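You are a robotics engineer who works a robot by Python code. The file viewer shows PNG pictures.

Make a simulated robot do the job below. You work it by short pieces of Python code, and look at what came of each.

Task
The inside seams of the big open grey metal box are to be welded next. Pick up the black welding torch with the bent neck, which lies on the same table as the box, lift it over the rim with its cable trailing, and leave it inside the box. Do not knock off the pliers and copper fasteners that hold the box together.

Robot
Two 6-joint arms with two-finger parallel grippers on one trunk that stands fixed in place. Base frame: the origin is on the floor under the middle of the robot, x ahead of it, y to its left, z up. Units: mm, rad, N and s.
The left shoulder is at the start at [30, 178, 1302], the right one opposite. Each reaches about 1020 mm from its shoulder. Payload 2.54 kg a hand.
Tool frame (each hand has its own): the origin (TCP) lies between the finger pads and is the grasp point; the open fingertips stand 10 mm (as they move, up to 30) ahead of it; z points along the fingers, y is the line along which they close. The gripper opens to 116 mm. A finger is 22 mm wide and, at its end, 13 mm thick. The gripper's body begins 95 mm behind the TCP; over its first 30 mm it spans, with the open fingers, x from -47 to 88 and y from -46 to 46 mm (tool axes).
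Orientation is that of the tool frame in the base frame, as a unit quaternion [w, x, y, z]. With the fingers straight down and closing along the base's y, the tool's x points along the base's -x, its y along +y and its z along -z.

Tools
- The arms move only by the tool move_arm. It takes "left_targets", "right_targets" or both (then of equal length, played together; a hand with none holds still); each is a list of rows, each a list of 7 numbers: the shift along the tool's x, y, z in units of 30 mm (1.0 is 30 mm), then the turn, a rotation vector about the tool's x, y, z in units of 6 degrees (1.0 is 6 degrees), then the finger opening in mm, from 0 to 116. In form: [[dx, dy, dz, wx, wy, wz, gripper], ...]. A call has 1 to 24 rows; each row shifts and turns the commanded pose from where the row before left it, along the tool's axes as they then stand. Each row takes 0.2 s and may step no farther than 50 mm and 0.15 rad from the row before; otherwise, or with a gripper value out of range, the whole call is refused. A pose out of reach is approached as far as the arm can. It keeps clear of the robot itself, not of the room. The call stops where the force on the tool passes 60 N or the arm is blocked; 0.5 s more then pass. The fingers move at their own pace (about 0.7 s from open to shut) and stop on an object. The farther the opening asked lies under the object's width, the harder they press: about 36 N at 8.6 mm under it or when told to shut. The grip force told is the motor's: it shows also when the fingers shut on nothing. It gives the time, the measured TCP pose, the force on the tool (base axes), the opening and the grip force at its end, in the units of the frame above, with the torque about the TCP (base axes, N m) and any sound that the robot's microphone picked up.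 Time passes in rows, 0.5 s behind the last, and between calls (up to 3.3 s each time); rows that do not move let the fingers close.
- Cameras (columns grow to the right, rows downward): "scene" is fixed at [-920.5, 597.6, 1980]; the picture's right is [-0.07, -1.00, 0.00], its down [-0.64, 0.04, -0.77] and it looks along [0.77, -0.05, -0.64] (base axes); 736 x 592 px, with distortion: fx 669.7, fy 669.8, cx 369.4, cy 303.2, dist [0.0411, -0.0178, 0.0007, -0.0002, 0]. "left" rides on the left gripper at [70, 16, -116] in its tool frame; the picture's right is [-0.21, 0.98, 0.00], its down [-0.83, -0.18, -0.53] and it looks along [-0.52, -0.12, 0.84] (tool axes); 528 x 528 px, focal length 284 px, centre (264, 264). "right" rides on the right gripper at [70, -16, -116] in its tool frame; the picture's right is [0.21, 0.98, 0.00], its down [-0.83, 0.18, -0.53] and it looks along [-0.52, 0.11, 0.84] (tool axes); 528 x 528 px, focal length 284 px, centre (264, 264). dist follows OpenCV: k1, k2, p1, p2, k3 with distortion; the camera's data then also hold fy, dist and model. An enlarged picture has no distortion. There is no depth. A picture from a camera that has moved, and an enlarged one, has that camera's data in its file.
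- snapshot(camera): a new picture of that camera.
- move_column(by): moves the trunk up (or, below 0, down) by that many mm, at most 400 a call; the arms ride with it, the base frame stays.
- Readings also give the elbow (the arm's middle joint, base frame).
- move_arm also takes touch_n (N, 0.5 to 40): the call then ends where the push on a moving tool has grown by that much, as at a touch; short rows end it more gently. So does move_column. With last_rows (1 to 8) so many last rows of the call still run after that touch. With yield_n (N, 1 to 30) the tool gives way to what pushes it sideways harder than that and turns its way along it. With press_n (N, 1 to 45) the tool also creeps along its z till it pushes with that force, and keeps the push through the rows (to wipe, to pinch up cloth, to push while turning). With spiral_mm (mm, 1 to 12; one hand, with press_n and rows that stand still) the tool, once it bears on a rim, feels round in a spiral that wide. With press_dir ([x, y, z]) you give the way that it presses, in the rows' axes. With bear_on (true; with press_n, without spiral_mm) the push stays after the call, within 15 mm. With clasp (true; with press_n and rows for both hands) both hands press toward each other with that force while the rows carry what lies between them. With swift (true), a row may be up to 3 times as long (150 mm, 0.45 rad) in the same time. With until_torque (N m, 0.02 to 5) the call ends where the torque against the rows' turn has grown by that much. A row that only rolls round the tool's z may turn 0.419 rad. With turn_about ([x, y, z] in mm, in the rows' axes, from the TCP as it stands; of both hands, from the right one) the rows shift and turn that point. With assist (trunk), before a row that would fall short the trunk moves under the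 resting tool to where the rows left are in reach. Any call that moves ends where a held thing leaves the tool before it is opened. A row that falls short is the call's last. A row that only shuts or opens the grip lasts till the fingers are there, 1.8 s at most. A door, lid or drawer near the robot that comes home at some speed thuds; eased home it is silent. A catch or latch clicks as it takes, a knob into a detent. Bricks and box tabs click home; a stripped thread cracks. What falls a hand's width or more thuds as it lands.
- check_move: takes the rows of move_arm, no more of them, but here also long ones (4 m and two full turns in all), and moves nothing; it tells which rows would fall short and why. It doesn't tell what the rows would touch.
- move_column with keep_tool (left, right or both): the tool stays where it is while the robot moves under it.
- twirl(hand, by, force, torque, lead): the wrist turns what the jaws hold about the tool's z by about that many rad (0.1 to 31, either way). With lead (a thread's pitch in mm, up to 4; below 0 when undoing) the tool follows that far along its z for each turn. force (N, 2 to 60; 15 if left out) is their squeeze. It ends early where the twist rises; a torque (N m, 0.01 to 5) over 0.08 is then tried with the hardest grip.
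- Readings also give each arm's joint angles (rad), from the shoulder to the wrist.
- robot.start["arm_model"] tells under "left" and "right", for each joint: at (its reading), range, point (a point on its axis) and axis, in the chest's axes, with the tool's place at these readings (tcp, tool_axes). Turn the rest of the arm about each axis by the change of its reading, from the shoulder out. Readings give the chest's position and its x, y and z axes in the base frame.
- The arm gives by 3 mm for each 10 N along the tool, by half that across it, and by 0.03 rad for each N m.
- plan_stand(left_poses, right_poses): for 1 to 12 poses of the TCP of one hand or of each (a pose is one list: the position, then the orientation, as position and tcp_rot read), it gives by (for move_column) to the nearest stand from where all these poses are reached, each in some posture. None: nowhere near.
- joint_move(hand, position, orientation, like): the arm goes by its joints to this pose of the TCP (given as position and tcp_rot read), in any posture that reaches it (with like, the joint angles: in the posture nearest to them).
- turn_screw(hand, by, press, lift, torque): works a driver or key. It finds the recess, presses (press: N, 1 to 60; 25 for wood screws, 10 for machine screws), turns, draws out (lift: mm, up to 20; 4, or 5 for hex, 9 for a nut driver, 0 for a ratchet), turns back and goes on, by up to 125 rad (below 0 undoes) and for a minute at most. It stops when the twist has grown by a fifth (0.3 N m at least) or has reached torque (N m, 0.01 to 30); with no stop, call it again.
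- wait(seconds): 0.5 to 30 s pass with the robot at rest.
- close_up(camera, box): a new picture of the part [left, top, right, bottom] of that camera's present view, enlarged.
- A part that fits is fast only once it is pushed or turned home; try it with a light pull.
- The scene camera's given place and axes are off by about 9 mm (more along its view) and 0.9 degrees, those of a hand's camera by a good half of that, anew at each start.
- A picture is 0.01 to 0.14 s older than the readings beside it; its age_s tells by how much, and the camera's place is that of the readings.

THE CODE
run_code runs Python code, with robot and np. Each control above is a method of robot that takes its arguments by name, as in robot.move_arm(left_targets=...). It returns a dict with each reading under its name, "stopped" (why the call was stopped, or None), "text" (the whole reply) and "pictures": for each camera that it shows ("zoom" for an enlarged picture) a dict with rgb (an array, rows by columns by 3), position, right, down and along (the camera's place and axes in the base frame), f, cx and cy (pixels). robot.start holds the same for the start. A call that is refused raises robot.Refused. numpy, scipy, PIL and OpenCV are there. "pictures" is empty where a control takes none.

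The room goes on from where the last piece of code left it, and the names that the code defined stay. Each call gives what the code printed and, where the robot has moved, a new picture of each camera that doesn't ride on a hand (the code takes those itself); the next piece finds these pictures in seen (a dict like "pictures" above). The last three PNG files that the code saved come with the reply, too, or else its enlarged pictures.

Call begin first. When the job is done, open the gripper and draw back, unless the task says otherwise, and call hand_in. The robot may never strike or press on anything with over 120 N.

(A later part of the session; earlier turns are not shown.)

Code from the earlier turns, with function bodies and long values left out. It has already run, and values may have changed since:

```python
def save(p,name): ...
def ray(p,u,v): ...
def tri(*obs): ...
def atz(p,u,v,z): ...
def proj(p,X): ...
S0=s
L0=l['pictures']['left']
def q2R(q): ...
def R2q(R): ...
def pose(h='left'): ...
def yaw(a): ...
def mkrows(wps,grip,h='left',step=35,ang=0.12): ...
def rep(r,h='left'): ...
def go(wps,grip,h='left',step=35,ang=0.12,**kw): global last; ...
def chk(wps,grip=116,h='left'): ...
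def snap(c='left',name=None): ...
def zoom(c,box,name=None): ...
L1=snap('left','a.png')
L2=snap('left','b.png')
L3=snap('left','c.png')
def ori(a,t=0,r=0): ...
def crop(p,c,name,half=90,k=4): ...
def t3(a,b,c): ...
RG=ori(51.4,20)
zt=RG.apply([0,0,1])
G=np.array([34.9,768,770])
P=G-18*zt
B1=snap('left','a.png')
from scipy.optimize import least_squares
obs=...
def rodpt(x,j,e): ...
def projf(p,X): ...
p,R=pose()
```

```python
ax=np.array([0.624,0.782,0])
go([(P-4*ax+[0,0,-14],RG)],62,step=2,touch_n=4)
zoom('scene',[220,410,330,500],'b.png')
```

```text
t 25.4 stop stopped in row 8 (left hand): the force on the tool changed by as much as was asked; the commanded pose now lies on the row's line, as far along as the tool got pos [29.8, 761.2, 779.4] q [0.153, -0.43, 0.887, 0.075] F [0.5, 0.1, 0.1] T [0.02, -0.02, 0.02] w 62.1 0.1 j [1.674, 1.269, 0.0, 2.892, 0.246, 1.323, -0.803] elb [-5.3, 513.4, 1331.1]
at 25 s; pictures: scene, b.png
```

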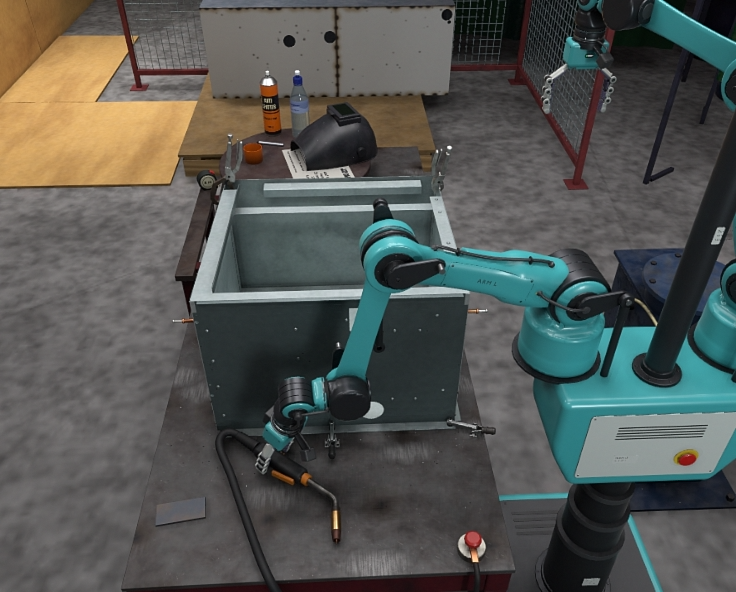

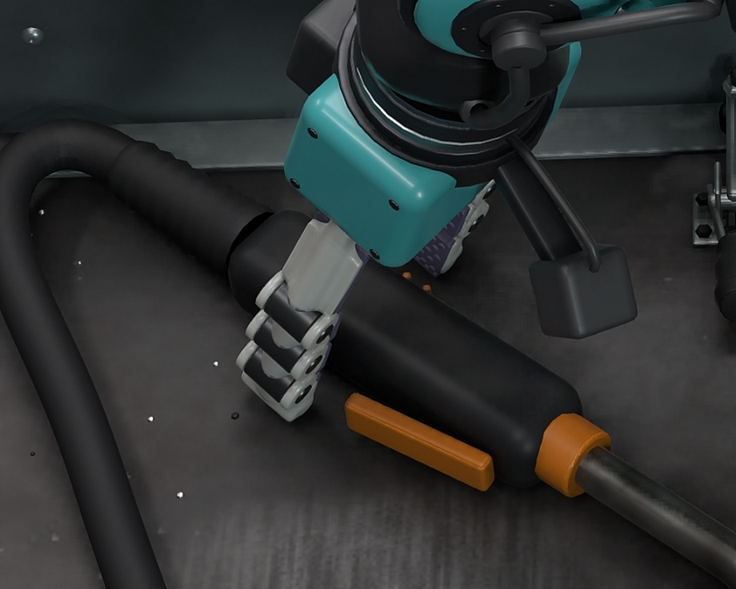

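```python
p,R=pose()
go([(p+[-1,-0.5,5],RG)],62,step=5)
last=robot.move_arm(left_targets=[[0,0,0,0,0,0,48],[0,0,0,0,0,0,48]]);rep(last)
last=robot.move_arm(left_targets=[[0,0,0,0,0,0,0]]*4);rep(last)
B3=snap('left','a.png');zoom('scene',[220,410,330,500],'b.png')
```

```text
t 26.2 stop None pos [28.5, 760.0, 784.1] q [0.159, -0.426, 0.888, 0.076] F [-0.5, -0.5, 0.1] T [-0.01, 0.04, 0.02] w 62.1 0.1 j [1.677, 1.258, 0.0, 2.892, 0.255, 1.321, -0.817] elb [-7.3, 511.5, 1333.3]
t 27.0 stop None pos [28.2, 759.9, 784.3] q [0.158, -0.426, 0.888, 0.076] F [0.6, -0.3, 0.5] T [-0.03, -0.02, 0.01] w 48.3 0.2 j [1.679, 1.257, 0.0, 2.89, 0.255, 1.321, -0.817] elb [-7.8, 512.2, 1337.6]
t 28.4 stop None pos [27.9, 761.1, 785.0] q [0.155, -0.428, 0.887, 0.077] F [-1.9, -0.2, 0.6] T [0.26, -0.2, 0.24] w 35.8 35.8 j [1.677, 1.255, 0.0, 2.892, 0.25, 1.319, -0.81] elb [-5.8, 512.2, 1333.4]
at 28 s; pictures: scene, a.png, b.png
```

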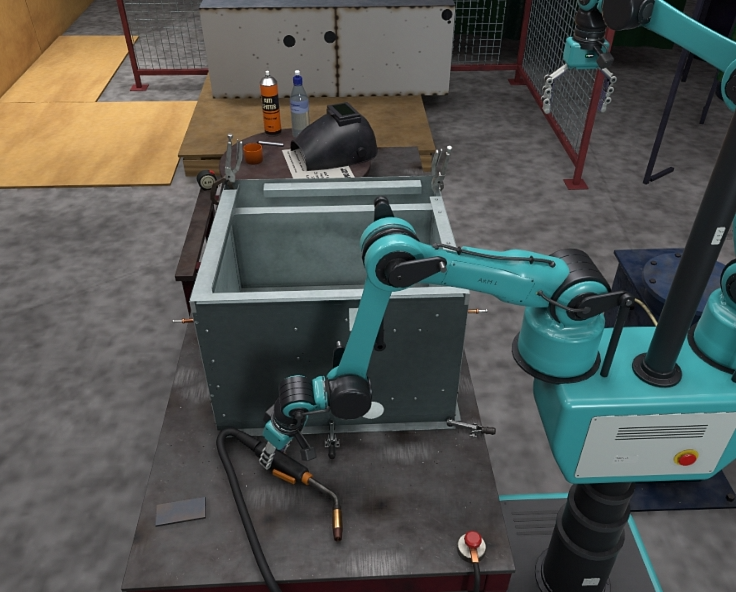

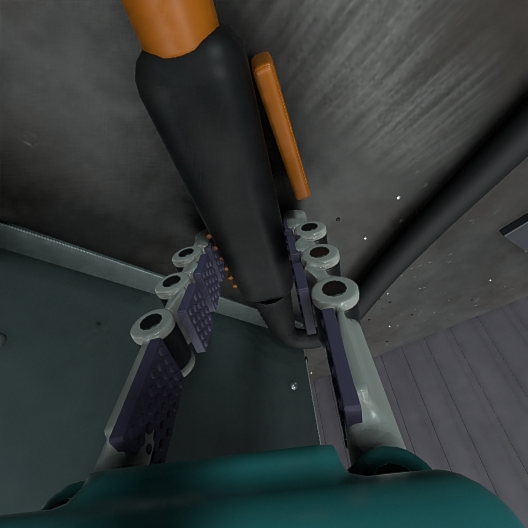

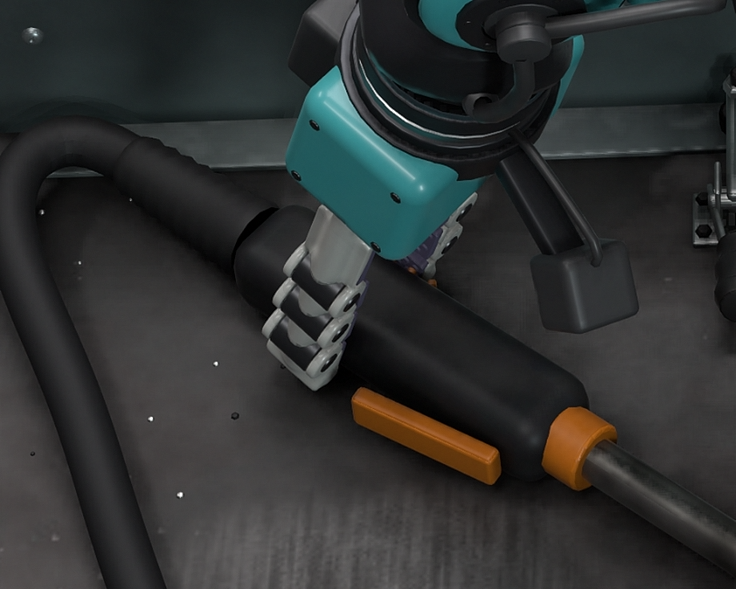

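```python
p,R=pose()
go([(p+[-4,-2,20],RG),(p+[-20,-10,65],RG)],0,step=8)
last=robot.wait(seconds=0.7);rep(last)
B4=snap('left','a.png');zoom('scene',[180,360,400,560],'b.png')
```

```text
t 30.9 stop None pos [7.6, 749.8, 850.4] q [0.16, -0.427, 0.887, 0.073] F [-1.1, -1.2, -6.6] T [-0.02, -0.09, 0.2] w 35.8 35.5 j [1.724, 1.072, 0.0, 2.834, 0.272, 1.335, -0.859] elb [-15.3, 485.2, 1393.8]
t 31.6 stop None pos [7.7, 749.8, 850.5] q [0.16, -0.427, 0.887, 0.073] F [-1.6, -0.2, -6.0] T [0.01, -0.06, 0.23] w 35.8 35.8 j [1.724, 1.072, 0.0, 2.834, 0.272, 1.335, -0.859] elb [-15.3, 485.2, 1393.8]
at 32 s; pictures: scene, a.png, b.png
```

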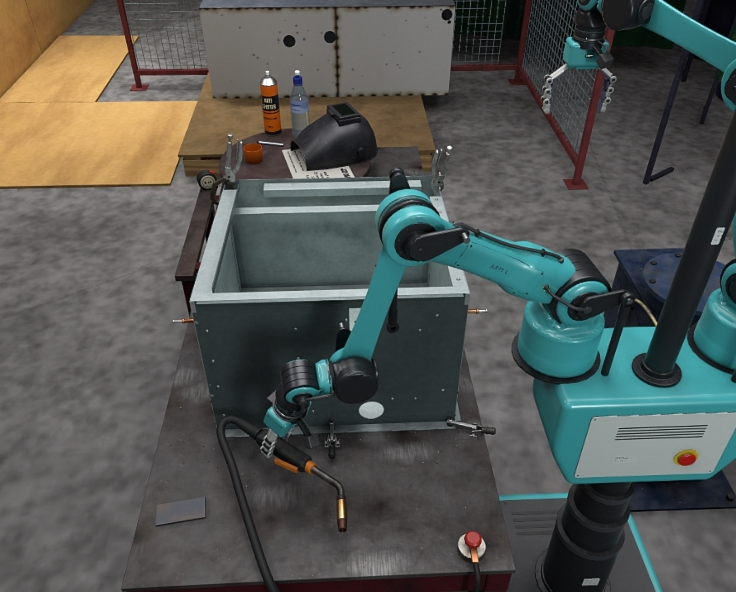

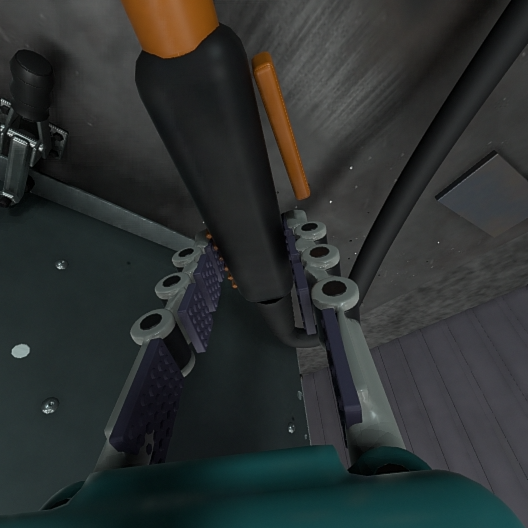

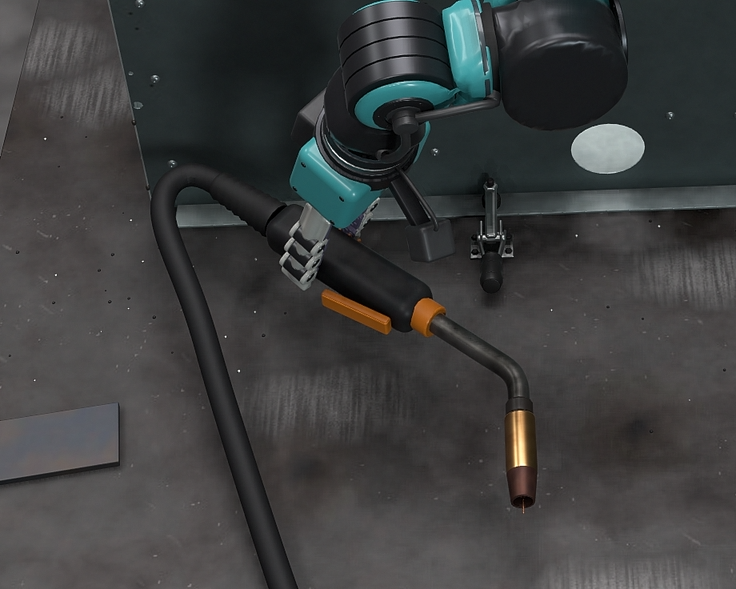

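```python
chk([([-50,720,980],ori(65,20)),([-70,700,1130],ori(90,20))],0)
go([([-50,720,980],ori(65,20))],0,step=18,ang=0.05)
go([([-70,700,1130],ori(90,20))],0,step=18,ang=0.05)
C1=snap('left','a.png')
```

```text
every row is in reach
t 34.0 stop None pos [-49.6, 720.2, 978.8] q [0.145, -0.531, 0.83, 0.092] F [-1.0, -1.5, -8.3] T [-0.19, -0.08, 0.24] w 35.8 35.7 j [1.82, 0.681, 0.0, 2.648, 0.227, 1.302, -0.712] elb [-24.9, 394.4, 1500.1]
t 36.6 stop None pos [-69.5, 698.8, 1128.3] q [-0.122, 0.697, -0.697, -0.117] F [-1.9, -1.3, -11.1] T [-0.61, -0.21, 0.34] w 35.8 36.8 j [1.801, 0.262, 0.0, 2.244, 0.089, 1.239, -0.243] elb [10.4, 269.8, 1563.5]
at 37 s; pictures: scene, a.png
```

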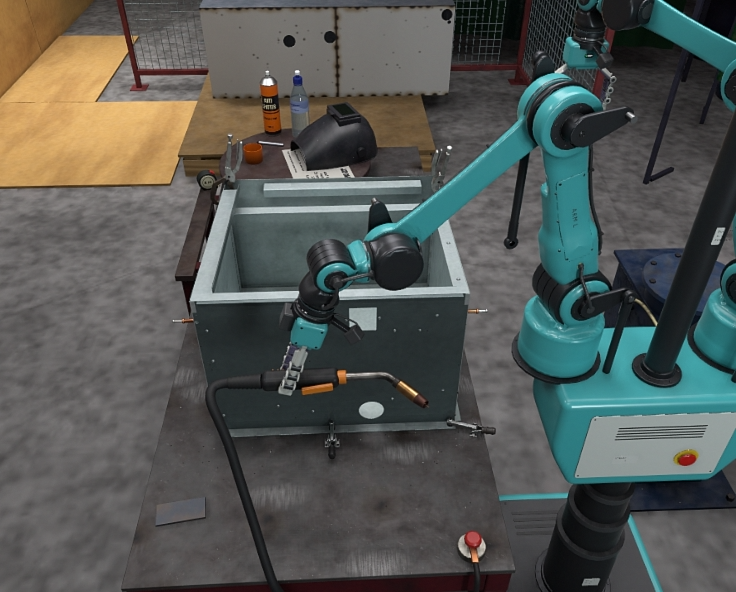

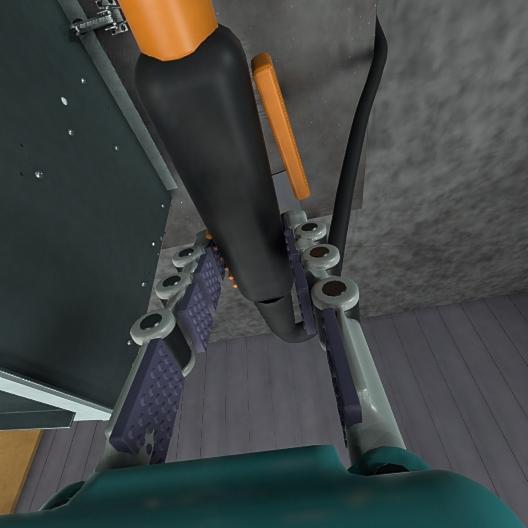

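```python
last=robot.move_column(by=70);rep(last)
last=robot.move_column(by=70);rep(last)
print(last['trunk travel left (down, up)'],last['chest position'])
C2=snap('left','a.png')
```

```text
t 38.1 stop None pos [-71.6, 699.1, 1199.6] q [-0.121, 0.698, -0.696, -0.118] F [-2.3, -1.2, -12.1] T [-0.7, -0.09, 0.33] w 35.9 35.9 j [1.801, 0.264, 0.0, 2.244, 0.086, 1.239, -0.243] elb [13.1, 267.8, 1635.0]
t 39.5 stop None pos [-69.2, 700.2, 1267.0] q [0.121, -0.696, 0.697, 0.118] F [-2.2, -1.7, -12.7] T [-0.66, -0.07, 0.26] w 35.4 35.9 j [1.801, 0.265, 0.0, 2.246, 0.084, 1.237, -0.244] elb [9.9, 268.1, 1705.6]
[-413.0, 127.0] [0.3, 4.3, 1363.0]
at 40 s; pictures: scene, a.png
```

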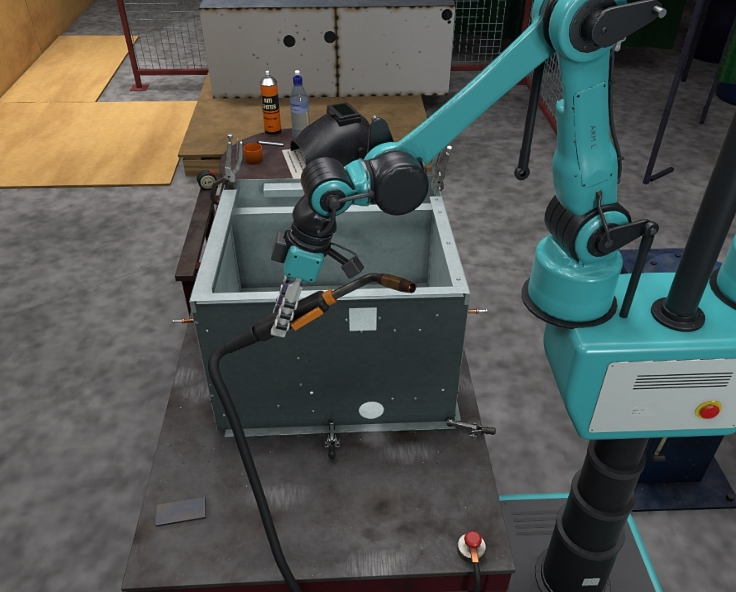

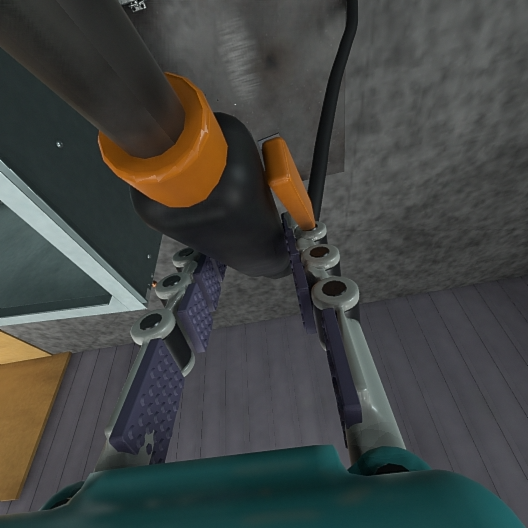

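```python
last=robot.wait(seconds=1.0);rep(last)
Z1=zoom('scene',[200,220,425,400],'a.png')
Z2=zoom('scene',[245,250,375,354],'b.png')
C3=snap('left','c.png')
```

```text
t 40.9 stop None pos [-69.6, 700.4, 1268.8] q [0.121, -0.696, 0.697, 0.118] F [-2.3, -1.6, -11.8] T [-0.66, -0.01, 0.27] w 35.4 36.1 j [1.799, 0.262, 0.0, 2.243, 0.084, 1.237, -0.243] elb [9.9, 267.1, 1708.2]
at 41 s; pictures: scene, a.png, b.png, c.png
```

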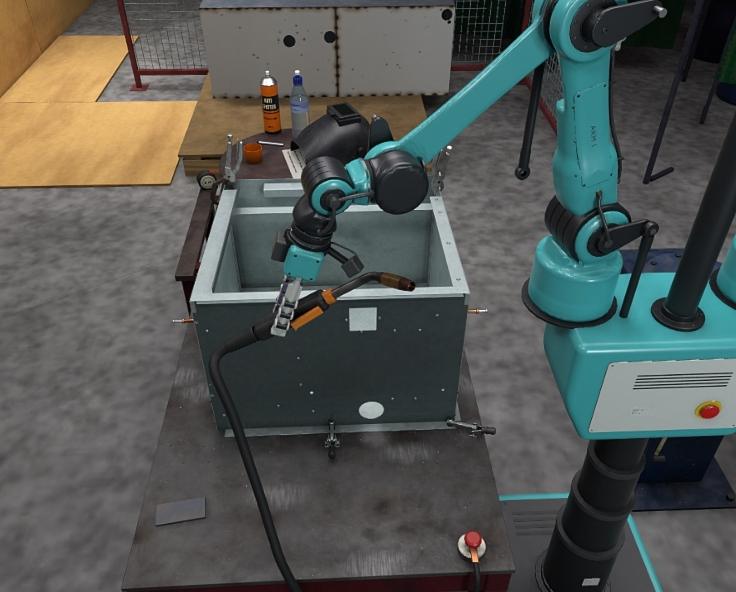

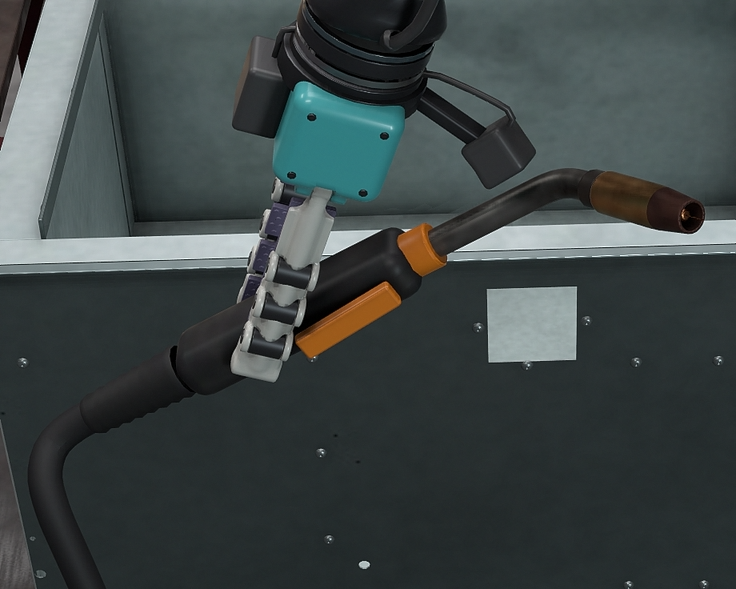

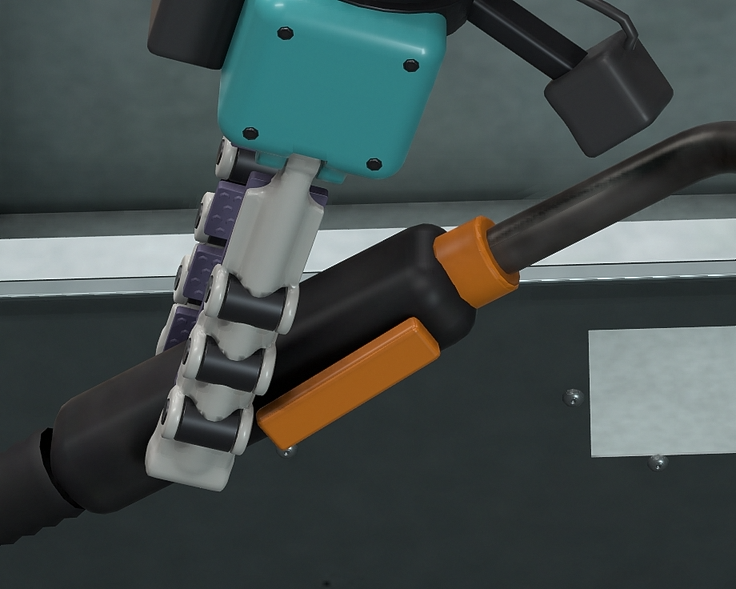

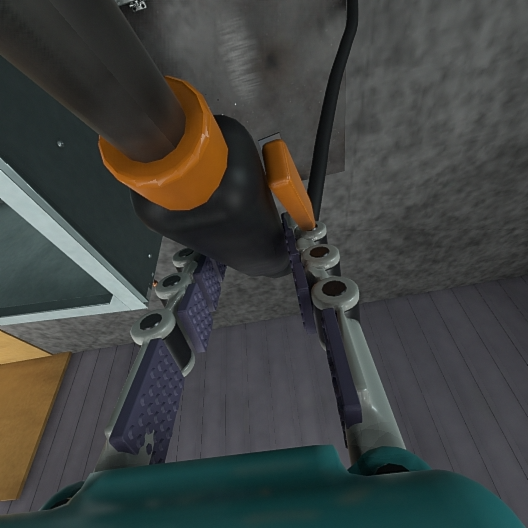

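```python
def tq():
    p,R=pose(); print('tool torque',R.inv().apply(last['left_wrist_torque']).round(2),'tool force',R.inv().apply(last['left_ft_force']).round(1))
tq()
chk([([-60,710,1275],ori(125,8)),([-20,720,1300],ori(158,0)),([320,730,1330],ori(158,0))],0)
go([([-60,710,1275],ori(125,8))],0,step=12,ang=0.045);tq()
C4=snap('left','a.png')
```

```text
tool torque [-0.08  0.66 -0.26] tool force [ 5.4  2.3 10.6]
every row is in reach
t 44.3 stop None pos [-58.7, 707.1, 1274.4] q [-0.037, 0.882, -0.465, -0.064] F [-2.2, -0.6, -10.6] T [-0.24, -0.21, 0.15] w 35.4 35.7 j [1.716, 0.361, 0.0, 2.135, -0.059, 1.433, 0.463] elb [12.0, 304.1, 1695.9]
tool torque [ 0.02  0.32 -0.16] tool force [ 0.8  2.2 10.6]
at 44 s; pictures: scene, a.png
```

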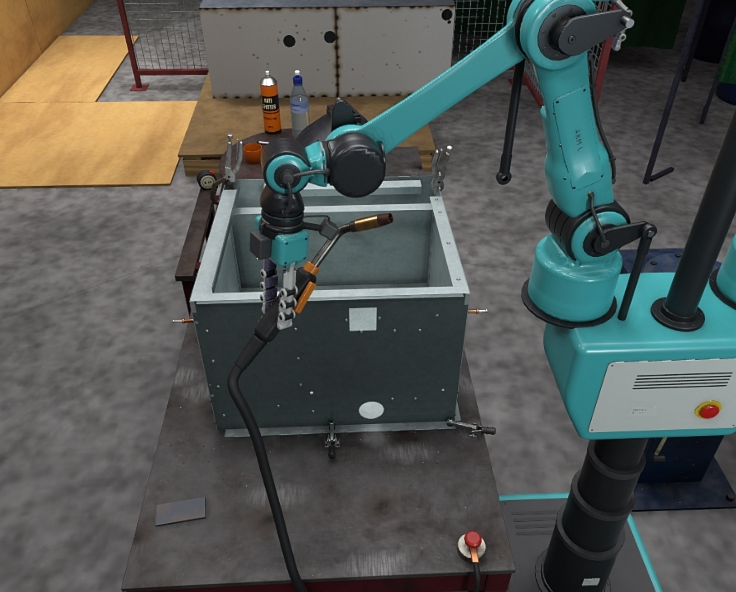

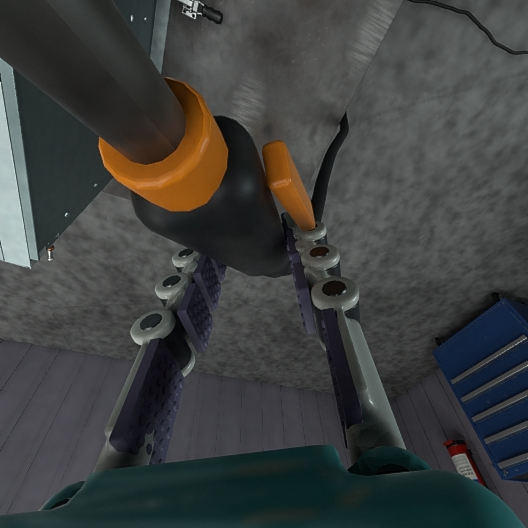

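```python
go([([-10,715,1320],ori(158,4))],0,step=12,ang=0.045);tq()
go([([130,720,1380],ori(158,4))],0,step=12,ang=0.045);tq()
C5=snap('left','a.png')
```

```text
t 47.6 stop None pos [-11.2, 716.4, 1319.9] q [-0.009, 0.981, -0.189, -0.034] F [-1.8, -0.6, -11.8] T [-0.05, -0.17, 0.08] w 35.4 35.7 j [1.623, 0.365, 0.0, 1.97, -0.061, 1.536, 1.138] elb [23.7, 301.1, 1692.3]
tool torque [ 0.01  0.18 -0.08] tool force [-0.6  1.3 11.9]
t 50.8 stop None pos [130.0, 718.4, 1380.4] q [-0.006, 0.982, -0.188, -0.036] F [-2.5, -1.5, -12.0] T [-0.16, -0.05, 0.14] w 35.4 35.9 j [1.36, 0.354, 0.0, 1.78, -0.07, 1.557, 1.403] elb [55.8, 300.4, 1696.0]
tool torque [-0.14  0.11 -0.13] tool force [-0.9  2.3 12.1]
at 51 s; pictures: scene, a.png
```

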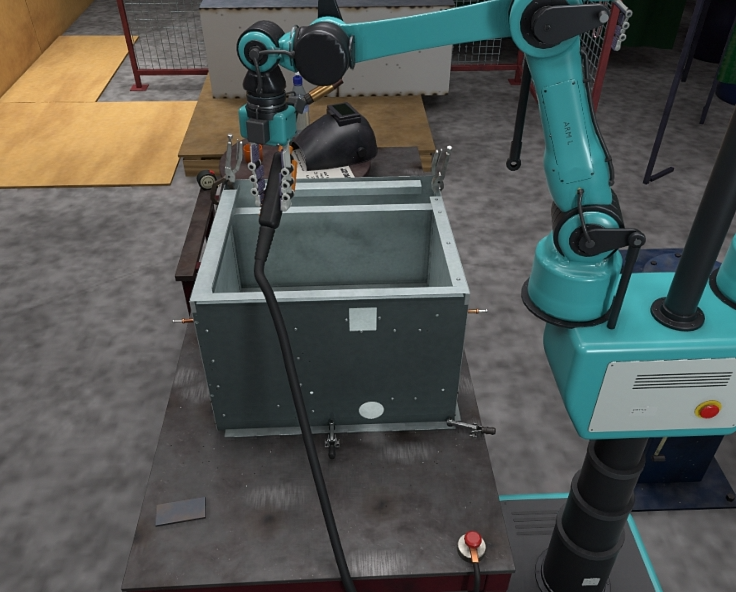

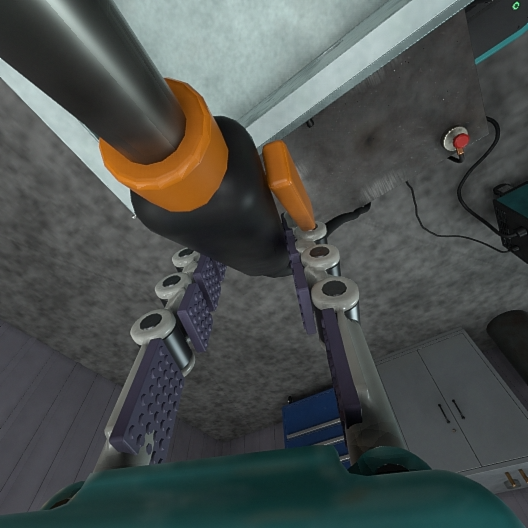

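```python
Z=zoom('left',[320,90,528,298],'a.png')
for u,v in [(408,182),(425,230),(505,252),(460,195),(495,125),(368,207)]: print(u,v,atz(C5,u,v,10),atz(C5,u,v,753))
print([atz(L3,u,v,10) for u,v in [(30,0),(25,45),(80,78),(170,88),(135,0),(170,85)]])
print(atz(S0,270,582,760),atz(S0,346,582,760),atz(S0,475,578,760))
```

```text
408 182 [-705.5  319.3   10. ] [-252.4  498.3  753. ]
425 230 [-1059.2   326.1    10. ] [-428.6  501.7  753. ]
505 252 [-1516.8   -53.9    10. ] [-656.5  312.4  753. ]
460 195 [-944.6  101.7   10. ] [-371.5  389.9  753. ]
495 125 [-664.  -117.2   10. ] [-231.8  280.9  753. ]
368 207 [-720.9  553.5   10. ] [-260.1  614.9  753. ]
[array([-782.6,  -98.6,   10. ]), array([-663.6, -210.5,   10. ]), array([-509.5,  -49.9,   10. ]), array([-388.3,  323.3,   10. ]), array([-693.3,  304. ,   10. ]), array([-399. ,  327.8,   10. ])]
[-262.5  739.7  760. ] [-273.   596.4  760. ] [-281.9  351.6  760. ]
at 52 s; pictures: a.png
```

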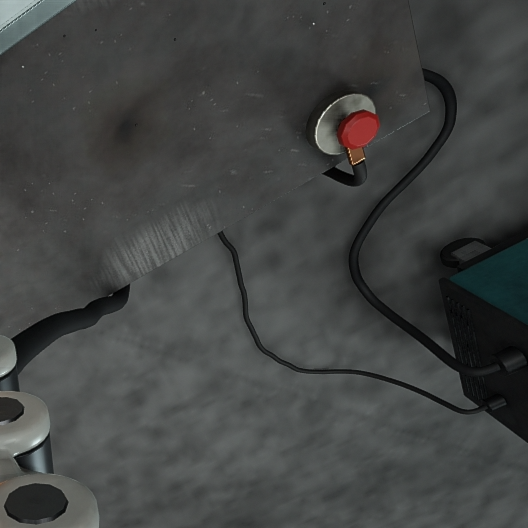

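```python
go([([230,725,1440],ori(158,4))],0,step=12,ang=0.045);tq()
go([([330,730,1460],ori(158,8))],0,step=10,ang=0.045);tq()
C6=snap('left','a.png')
zoom('scene',[160,60,480,400],'b.png')
```

```text
t 54.1 stop None pos [230.2, 724.3, 1438.2] q [-0.006, 0.982, -0.187, -0.036] F [-3.5, -2.7, -12.4] T [-0.18, 0.0, 0.18] w 35.8 35.9 j [1.19, 0.438, 0.0, 1.564, -0.073, 1.571, 1.573] elb [85.1, 319.7, 1684.8]
tool torque [-0.18  0.07 -0.17] tool force [-1.4  3.8 12.5]
t 56.7 stop None pos [329.5, 730.5, 1460.5] q [-0.012, 0.979, -0.192, -0.066] F [-4.5, -1.4, -13.1] T [-0.19, -0.01, 0.23] w 35.8 36.1 j [1.023, 0.614, 0.0, 1.403, -0.133, 1.59, 1.73] elb [136.6, 349.8, 1653.6]
tool torque [-0.2   0.08 -0.2 ] tool force [-1.9  3.  13.5]
at 57 s; pictures: scene, a.png, b.png
```

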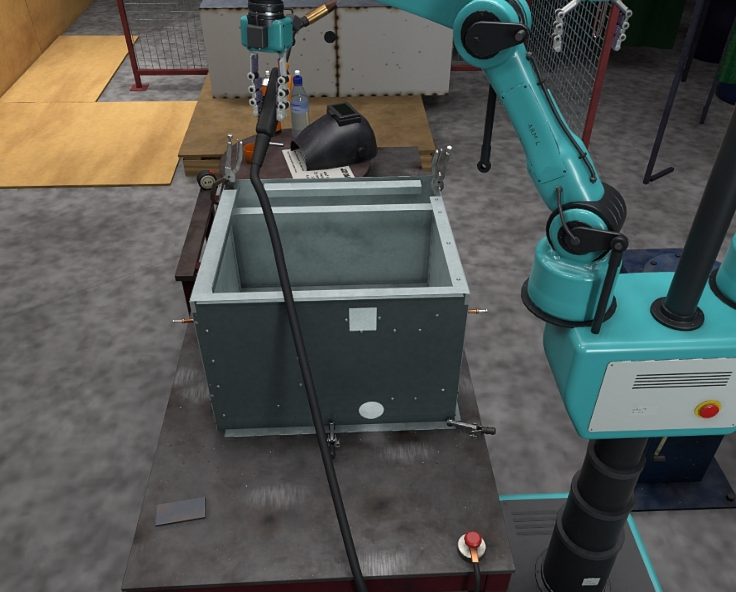

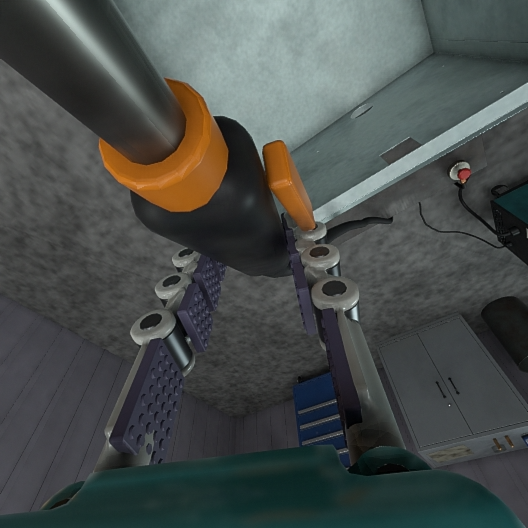

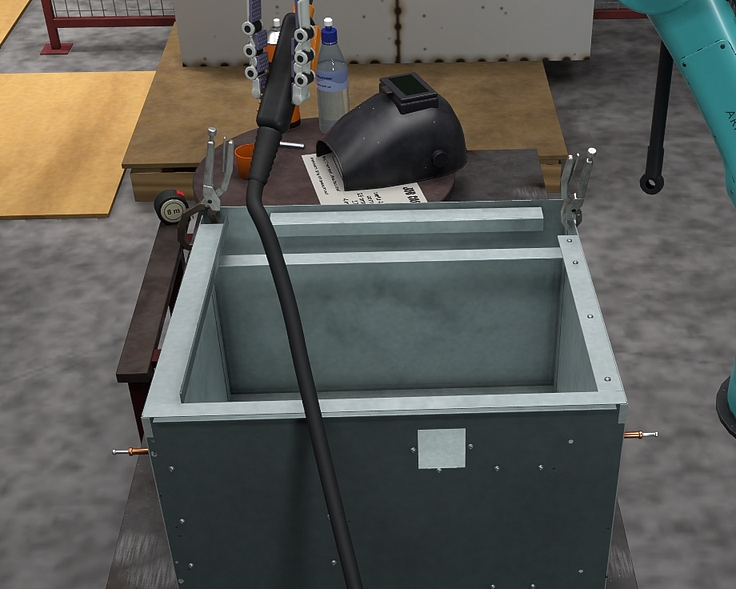

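```python
for nm,p,pts in [('L1 right inner',L1,[(200,127),(230,225),(258,318)]),('L0 right inner',L0,[(176,240),(205,303),(233,364)]),('L2 left inner',L2,[(315,95),(325,200),(334,300)]),('L2 near inner',L2,[(5,176),(315,95)]),('L1 near inner',L1,[(200,127),(520,45)]),('S0',S0,[(449,286),(430,198),(212,293),(236,190)])]:
    print(nm,[atz(p,u,v,1136) for u,v in pts])
def arm(P,R,zs):
    W=np.array(P)-245*R.apply([0,0,1]);S=np.array([30,180,zs]);d=W-S;r=np.hypot(*d[:2]);az=np.arctan2(d[1],d[0]);c=np.hypot(r,d[2])
    a,b=353.6,424.7;e=np.arctan2(d[2],r)+np.arccos((a*a+c*c-b*b)/(2*a*c))
    E=S+a*np.array([np.cos(e)*np.cos(az),np.cos(e)*np.sin(az),np.sin(e)])
    return dict(W=W.round(),j2=round(np.pi/2-e,2),E=E.round(),rod=rodpt([-13,62,-285],az,E).round())
print(arm(*pose(),1363))
for t in (8,20,30):
  print('tilt',t)
  for z,zs in [(1200,1363),(1050,1363),(960,1400),(920,1380),(785,1245),(785,1280)]:
    print(z,zs,arm([330,740,z],ori(150,t),zs))
```

```text
L1 right inner [array([ 154.3,  366.1, 1136. ]), array([ 308. ,  365.8, 1136. ]), array([ 524. ,  364.4, 1136. ])]
L0 right inner [array([ 158.8,  368.1, 1136. ]), array([ 305.6,  371.5, 1136. ]), array([ 498.1,  375.7, 1136. ])]
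L2 left inner [array([ 155.8,  855.8, 1136. ]), array([ 303.5,  854.1, 1136. ]), array([ 513.5,  850.5, 1136. ])]
L2 near inner [array([ 160.6,  377.9, 1136. ]), array([ 155.8,  855.8, 1136. ])]
L1 near inner [array([ 154.3,  366.1, 1136. ]), array([ 151.8,  782.8, 1136. ])]
S0 [array([ 138.9,  360.6, 1136. ]), array([ 485.4,  350.9, 1136. ]), array([ 149.7,  839.1, 1136. ]), array([ 556.3,  824.5, 1136. ])]
{'W': array([ 360.,  719., 1703.]), 'j2': np.float64(0.64), 'E': array([ 140.,  360., 1647.]), 'rod': array([ 186.,  316., 1362.])}
tilt 8
1200 1363 {'W': array([ 360.,  723., 1443.]), 'j2': np.float64(0.77), 'E': array([ 158.,  391., 1616.]), 'rod': array([ 205.,  348., 1331.])}
1050 1363 {'W': array([ 360.,  723., 1293.]), 'j2': np.float64(1.01), 'E': array([ 185.,  435., 1552.]), 'rod': array([ 231.,  392., 1267.])}
960 1400 {'W': array([ 360.,  723., 1203.]), 'j2': np.float64(1.27), 'E': array([ 205.,  468., 1506.]), 'rod': array([ 251.,  425., 1221.])}
920 1380 {'W': array([ 360.,  723., 1163.]), 'j2': np.float64(1.31), 'E': array([ 207.,  472., 1470.]), 'rod': array([ 254.,  429., 1185.])}
785 1245 {'W': array([ 360.,  723., 1028.]), 'j2': np.float64(1.31), 'E': array([ 207.,  472., 1335.]), 'rod': array([ 254.,  429., 1050.])}
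785 1280 {'W': array([ 360.,  723., 1028.]), 'j2': np.float64(1.4), 'E': array([ 211.,  478., 1341.]), 'rod': array([ 257.,  434., 1056.])}
tilt 20
1200 1363 {'W': array([ 403.,  698., 1430.]), 'j2': np.float64(0.8), 'E': array([ 178.,  386., 1610.]), 'rod': array([ 221.,  339., 1325.])}
1050 1363 {'W': array([ 403.,  698., 1280.]), 'j2': np.float64(1.04), 'E': array([ 208.,  427., 1543.]), 'rod': array([ 250.,  380., 1258.])}
960 1400 {'W': array([ 403.,  698., 1190.]), 'j2': np.float64(1.3), 'E': array([ 229.,  457., 1494.]), 'rod': array([ 272.,  410., 1209.])}
920 1380 {'W': array([ 403.,  698., 1150.]), 'j2': np.float64(1.35), 'E': array([ 231.,  460., 1458.]), 'rod': array([ 274.,  413., 1173.])}
785 1245 {'W': array([ 403.,  698., 1015.]), 'j2': np.float64(1.35), 'E': array([ 231.,  460., 1323.]), 'rod': array([ 274.,  413., 1038.])}
785 1280 {'W': array([ 403.,  698., 1015.]), 'j2': np.float64(1.44), 'E': array([ 235.,  464., 1328.]), 'rod': array([ 277.,  418., 1043.])}
tilt 30
1200 1363 {'W': array([ 436.,  679., 1412.]), 'j2': np.float64(0.84), 'E': array([ 196.,  383., 1600.]), 'rod': array([ 235.,  334., 1315.])}
1050 1363 {'W': array([ 436.,  679., 1262.]), 'j2': np.float64(1.08), 'E': array([ 227.,  422., 1529.]), 'rod': array([ 267.,  373., 1244.])}
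960 1400 {'W': array([ 436.,  679., 1172.]), 'j2': np.float64(1.36), 'E': array([ 248.,  448., 1475.]), 'rod': array([ 288.,  399., 1190.])}
920 1380 {'W': array([ 436.,  679., 1132.]), 'j2': np.float64(1.41), 'E': array([ 250.,  450., 1438.]), 'rod': array([ 290.,  401., 1153.])}
785 1245 {'W': array([436., 679., 997.]), 'j2': np.float64(1.41), 'E': array([ 250.,  450., 1303.]), 'rod': array([ 290.,  401., 1018.])}
785 1280 {'W': array([436., 679., 997.]), 'j2': np.float64(1.49), 'E': array([ 253.,  453., 1307.]), 'rod': array([ 292.,  404., 1022.])}
at 57 s; pictures: none, as the robot has not moved
```

```python
go([([335,735,1250],ori(155,15))],0,step=12,ang=0.045);tq()
C7=snap('left','a.png')
zoom('scene',[160,90,480,400],'b.png')
```

```text
t 60.9 stop None pos [335.1, 735.0, 1253.6] q [-0.033, 0.965, -0.219, -0.138] F [-2.7, -0.4, -5.4] T [0.03, 0.52, 0.13] w 35.8 36.2 j [0.965, 0.744, 0.0, 1.99, -0.281, 1.611, 1.726] elb [165.7, 374.8, 1623.4]
tool torque [-0.23 -0.48 -0.07] tool force [-0.7  1.5  5.8]
at 61 s; pictures: scene, a.png, b.png
```

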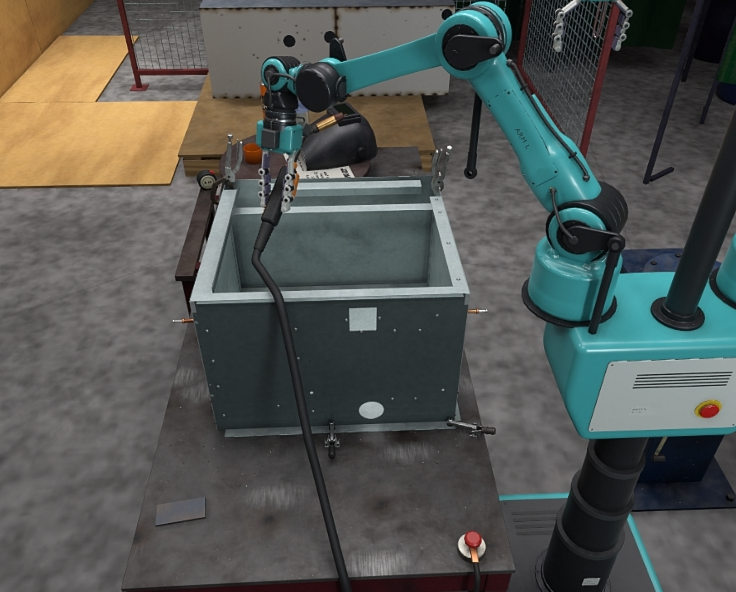

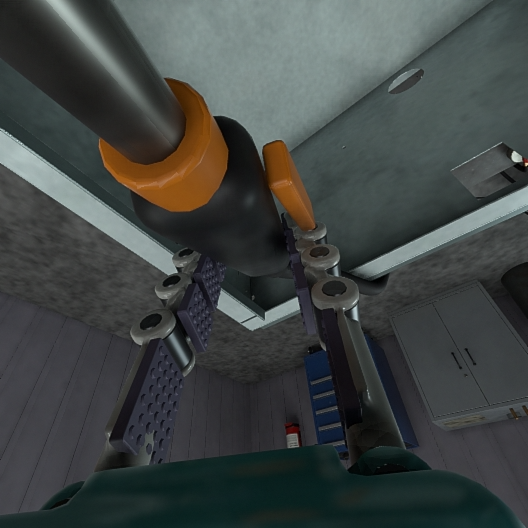

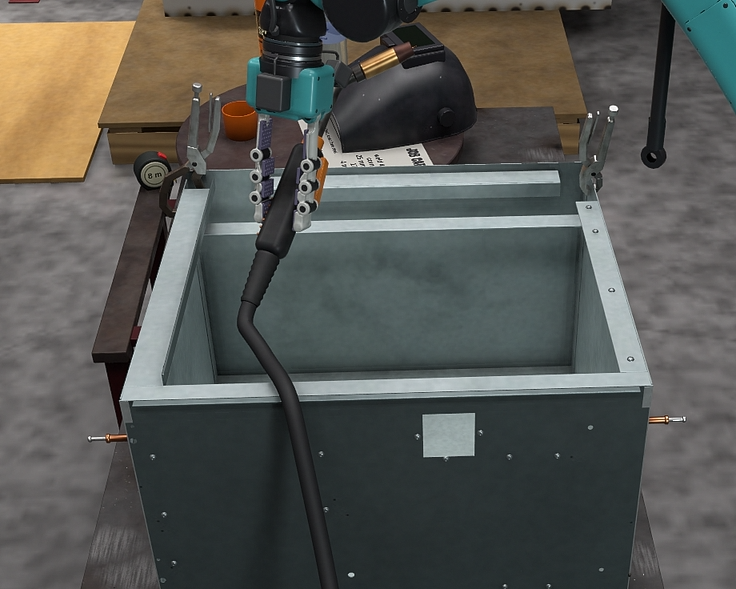

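```python
go([([335,738,1170],ori(153,17))],0,step=8,touch_n=15);tq()
zoom('scene',[160,120,480,400],'a.png')
go([([335,740,1080],ori(152,18))],0,step=8,touch_n=15);tq()
C8=snap('left','c.png')
zoom('scene',[160,120,480,400],'b.png')
```

```text
t 65.4 stop None pos [336.7, 738.5, 1167.0] q [-0.033, 0.963, -0.23, -0.137] F [-1.4, -0.5, -4.6] T [0.13, 0.5, 0.16] w 35.6 35.9 j [0.967, 0.871, 0.0, 2.176, -0.281, 1.606, 1.702] elb [181.6, 397.1, 1594.3]
tool torque [-0.15 -0.5  -0.12] tool force [0.3 1.1 4.7]
t 69.4 stop None pos [331.9, 736.8, 1083.1] q [-0.042, 0.961, -0.226, -0.152] F [-8.2, -4.3, 0.0] T [0.45, 0.61, 0.85] w 35.8 36.2 j [0.956, 1.028, 0.0, 2.344, -0.316, 1.604, 1.717] elb [205.7, 426.8, 1546.4]
tool torque [-0.14 -0.76 -0.84] tool force [-5.2  7.5  1.6]
at 69 s; pictures: scene, a.png, c.png, b.png
```

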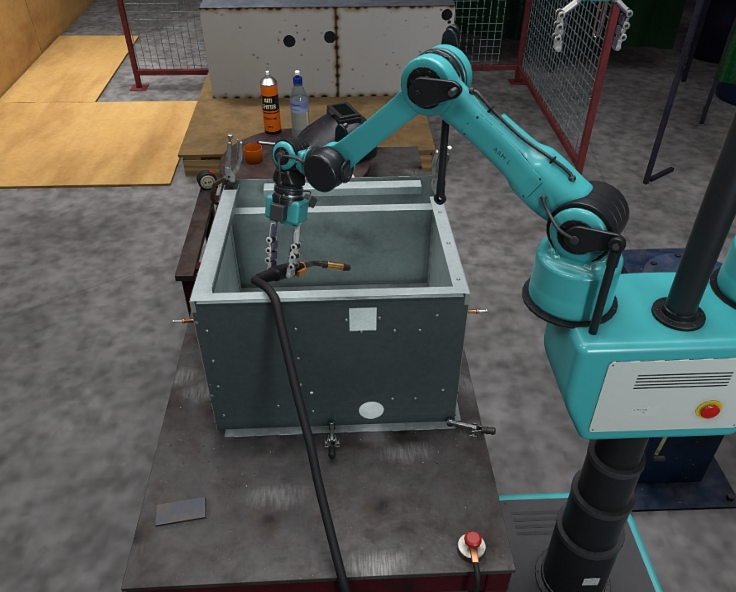

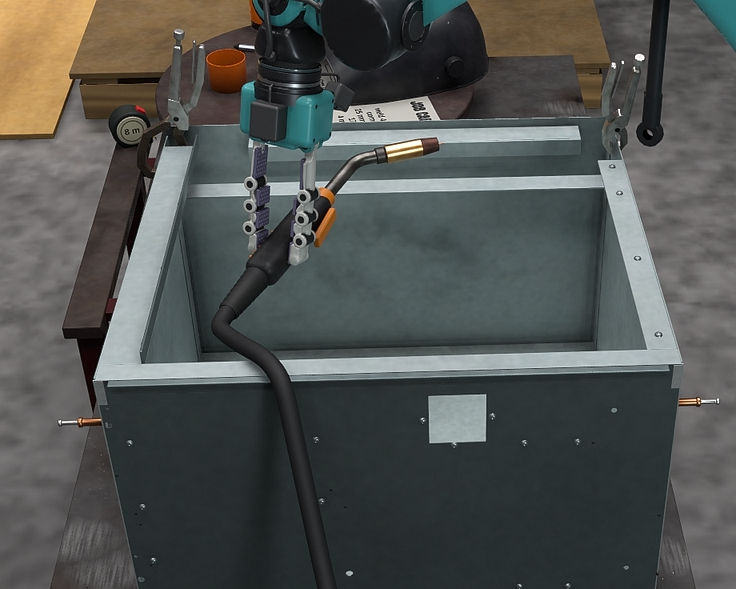

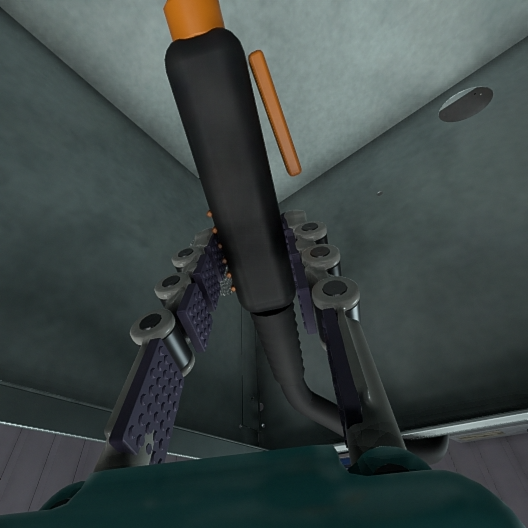

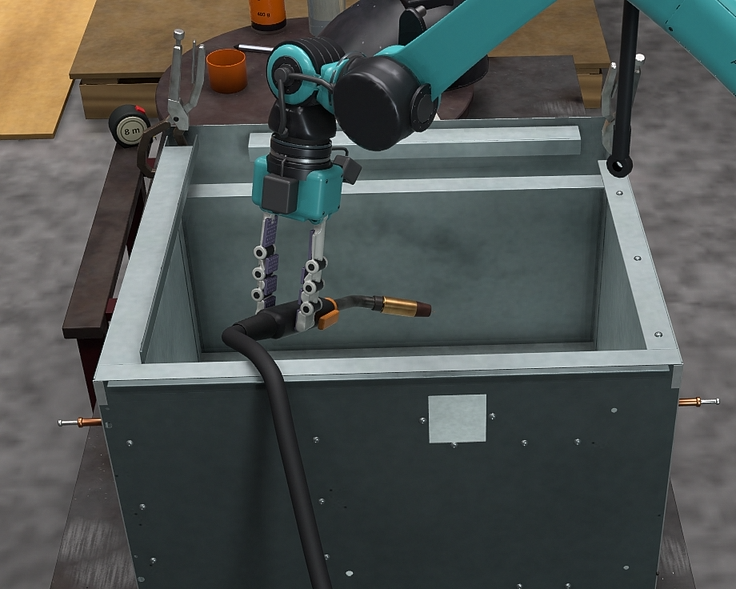

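```python
go([([335,725,1070],ori(170,15))],0,step=6,ang=0.035);tq()
C9=snap('left','c.png')
zoom('scene',[160,120,480,400],'b.png')
```

```text
t 71.8 stop None pos [337.9, 729.3, 1066.5] q [-0.007, 0.986, -0.105, -0.132] F [-0.6, 1.1, -1.7] T [0.03, 0.49, -0.13] w 35.6 35.6 j [0.969, 1.079, 0.0, 2.323, -0.239, 1.679, 1.946] elb [206.7, 437.0, 1531.5]
tool torque [-0.04 -0.49  0.14] tool force [-0.3 -1.   1.8]
at 72 s; pictures: scene, c.png, b.png
```

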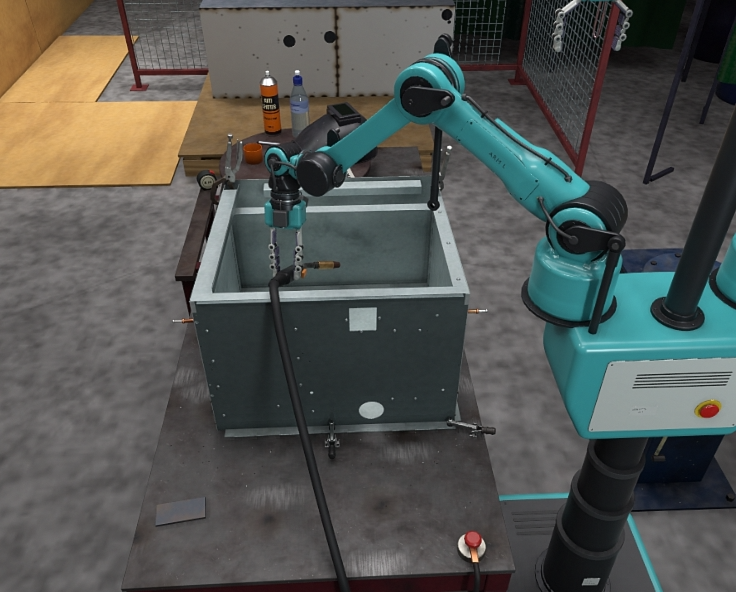

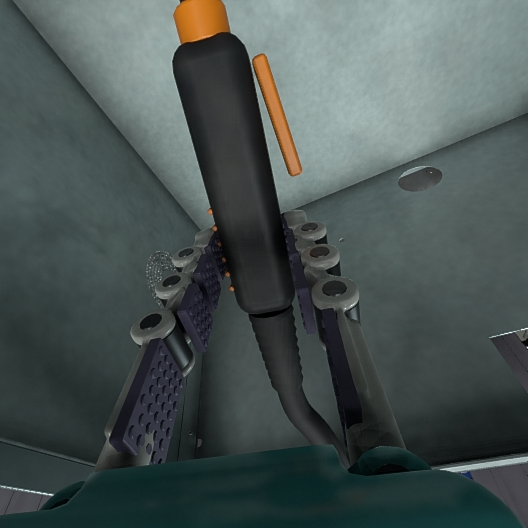

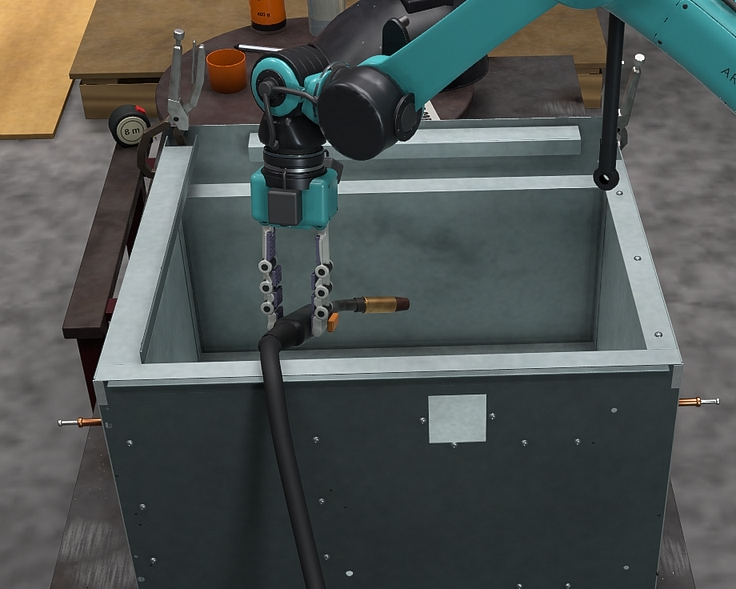

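```python
def tool_pt(u,v,y=0):
    c=dict(position=np.array([70,16,-116.]),right=np.array([-0.215,0.9766,0]),down=np.array([-0.8257,-0.1824,-0.5337]),along=np.array([-0.5215,-0.114,0.8456]),f=283.6,cx=264,cy=264)
    o,d=ray(c,u,v);return (o+d*(y-o[1])/d[1]).round(1)
print(tool_pt(202,18),tool_pt(272,314),tool_pt(170,30))
go([([385,728,1000],ori(168,12))],0,step=7,ang=0.035,touch_n=20);tq()
C10=snap('left','c.png')
zoom('scene',[160,120,480,400],'b.png')
print(arm(*pose(),1363))
```

```text
[92.8  0.   7.7] [-20.8   0.  -14.6] [ 82.9   0.  -44.4]
t 75.7 stop None pos [380.9, 726.3, 1003.3] q [-0.011, 0.989, -0.099, -0.11] F [-10.1, -1.1, 3.1] T [0.19, 0.84, 0.14] w 35.6 35.7 j [0.925, 1.253, 0.0, 2.347, -0.201, 1.662, 2.007] elb [231.8, 448.8, 1474.7]
tool torque [-0.01 -0.86 -0.14] tool force [-10.1   3.1  -0.9]
{'W': array([ 434.,  716., 1242.]), 'j2': np.float64(1.19), 'E': array([ 228.,  442., 1494.]), 'rod': array([ 269.,  395., 1209.])}
at 76 s; pictures: scene, c.png, b.png
```

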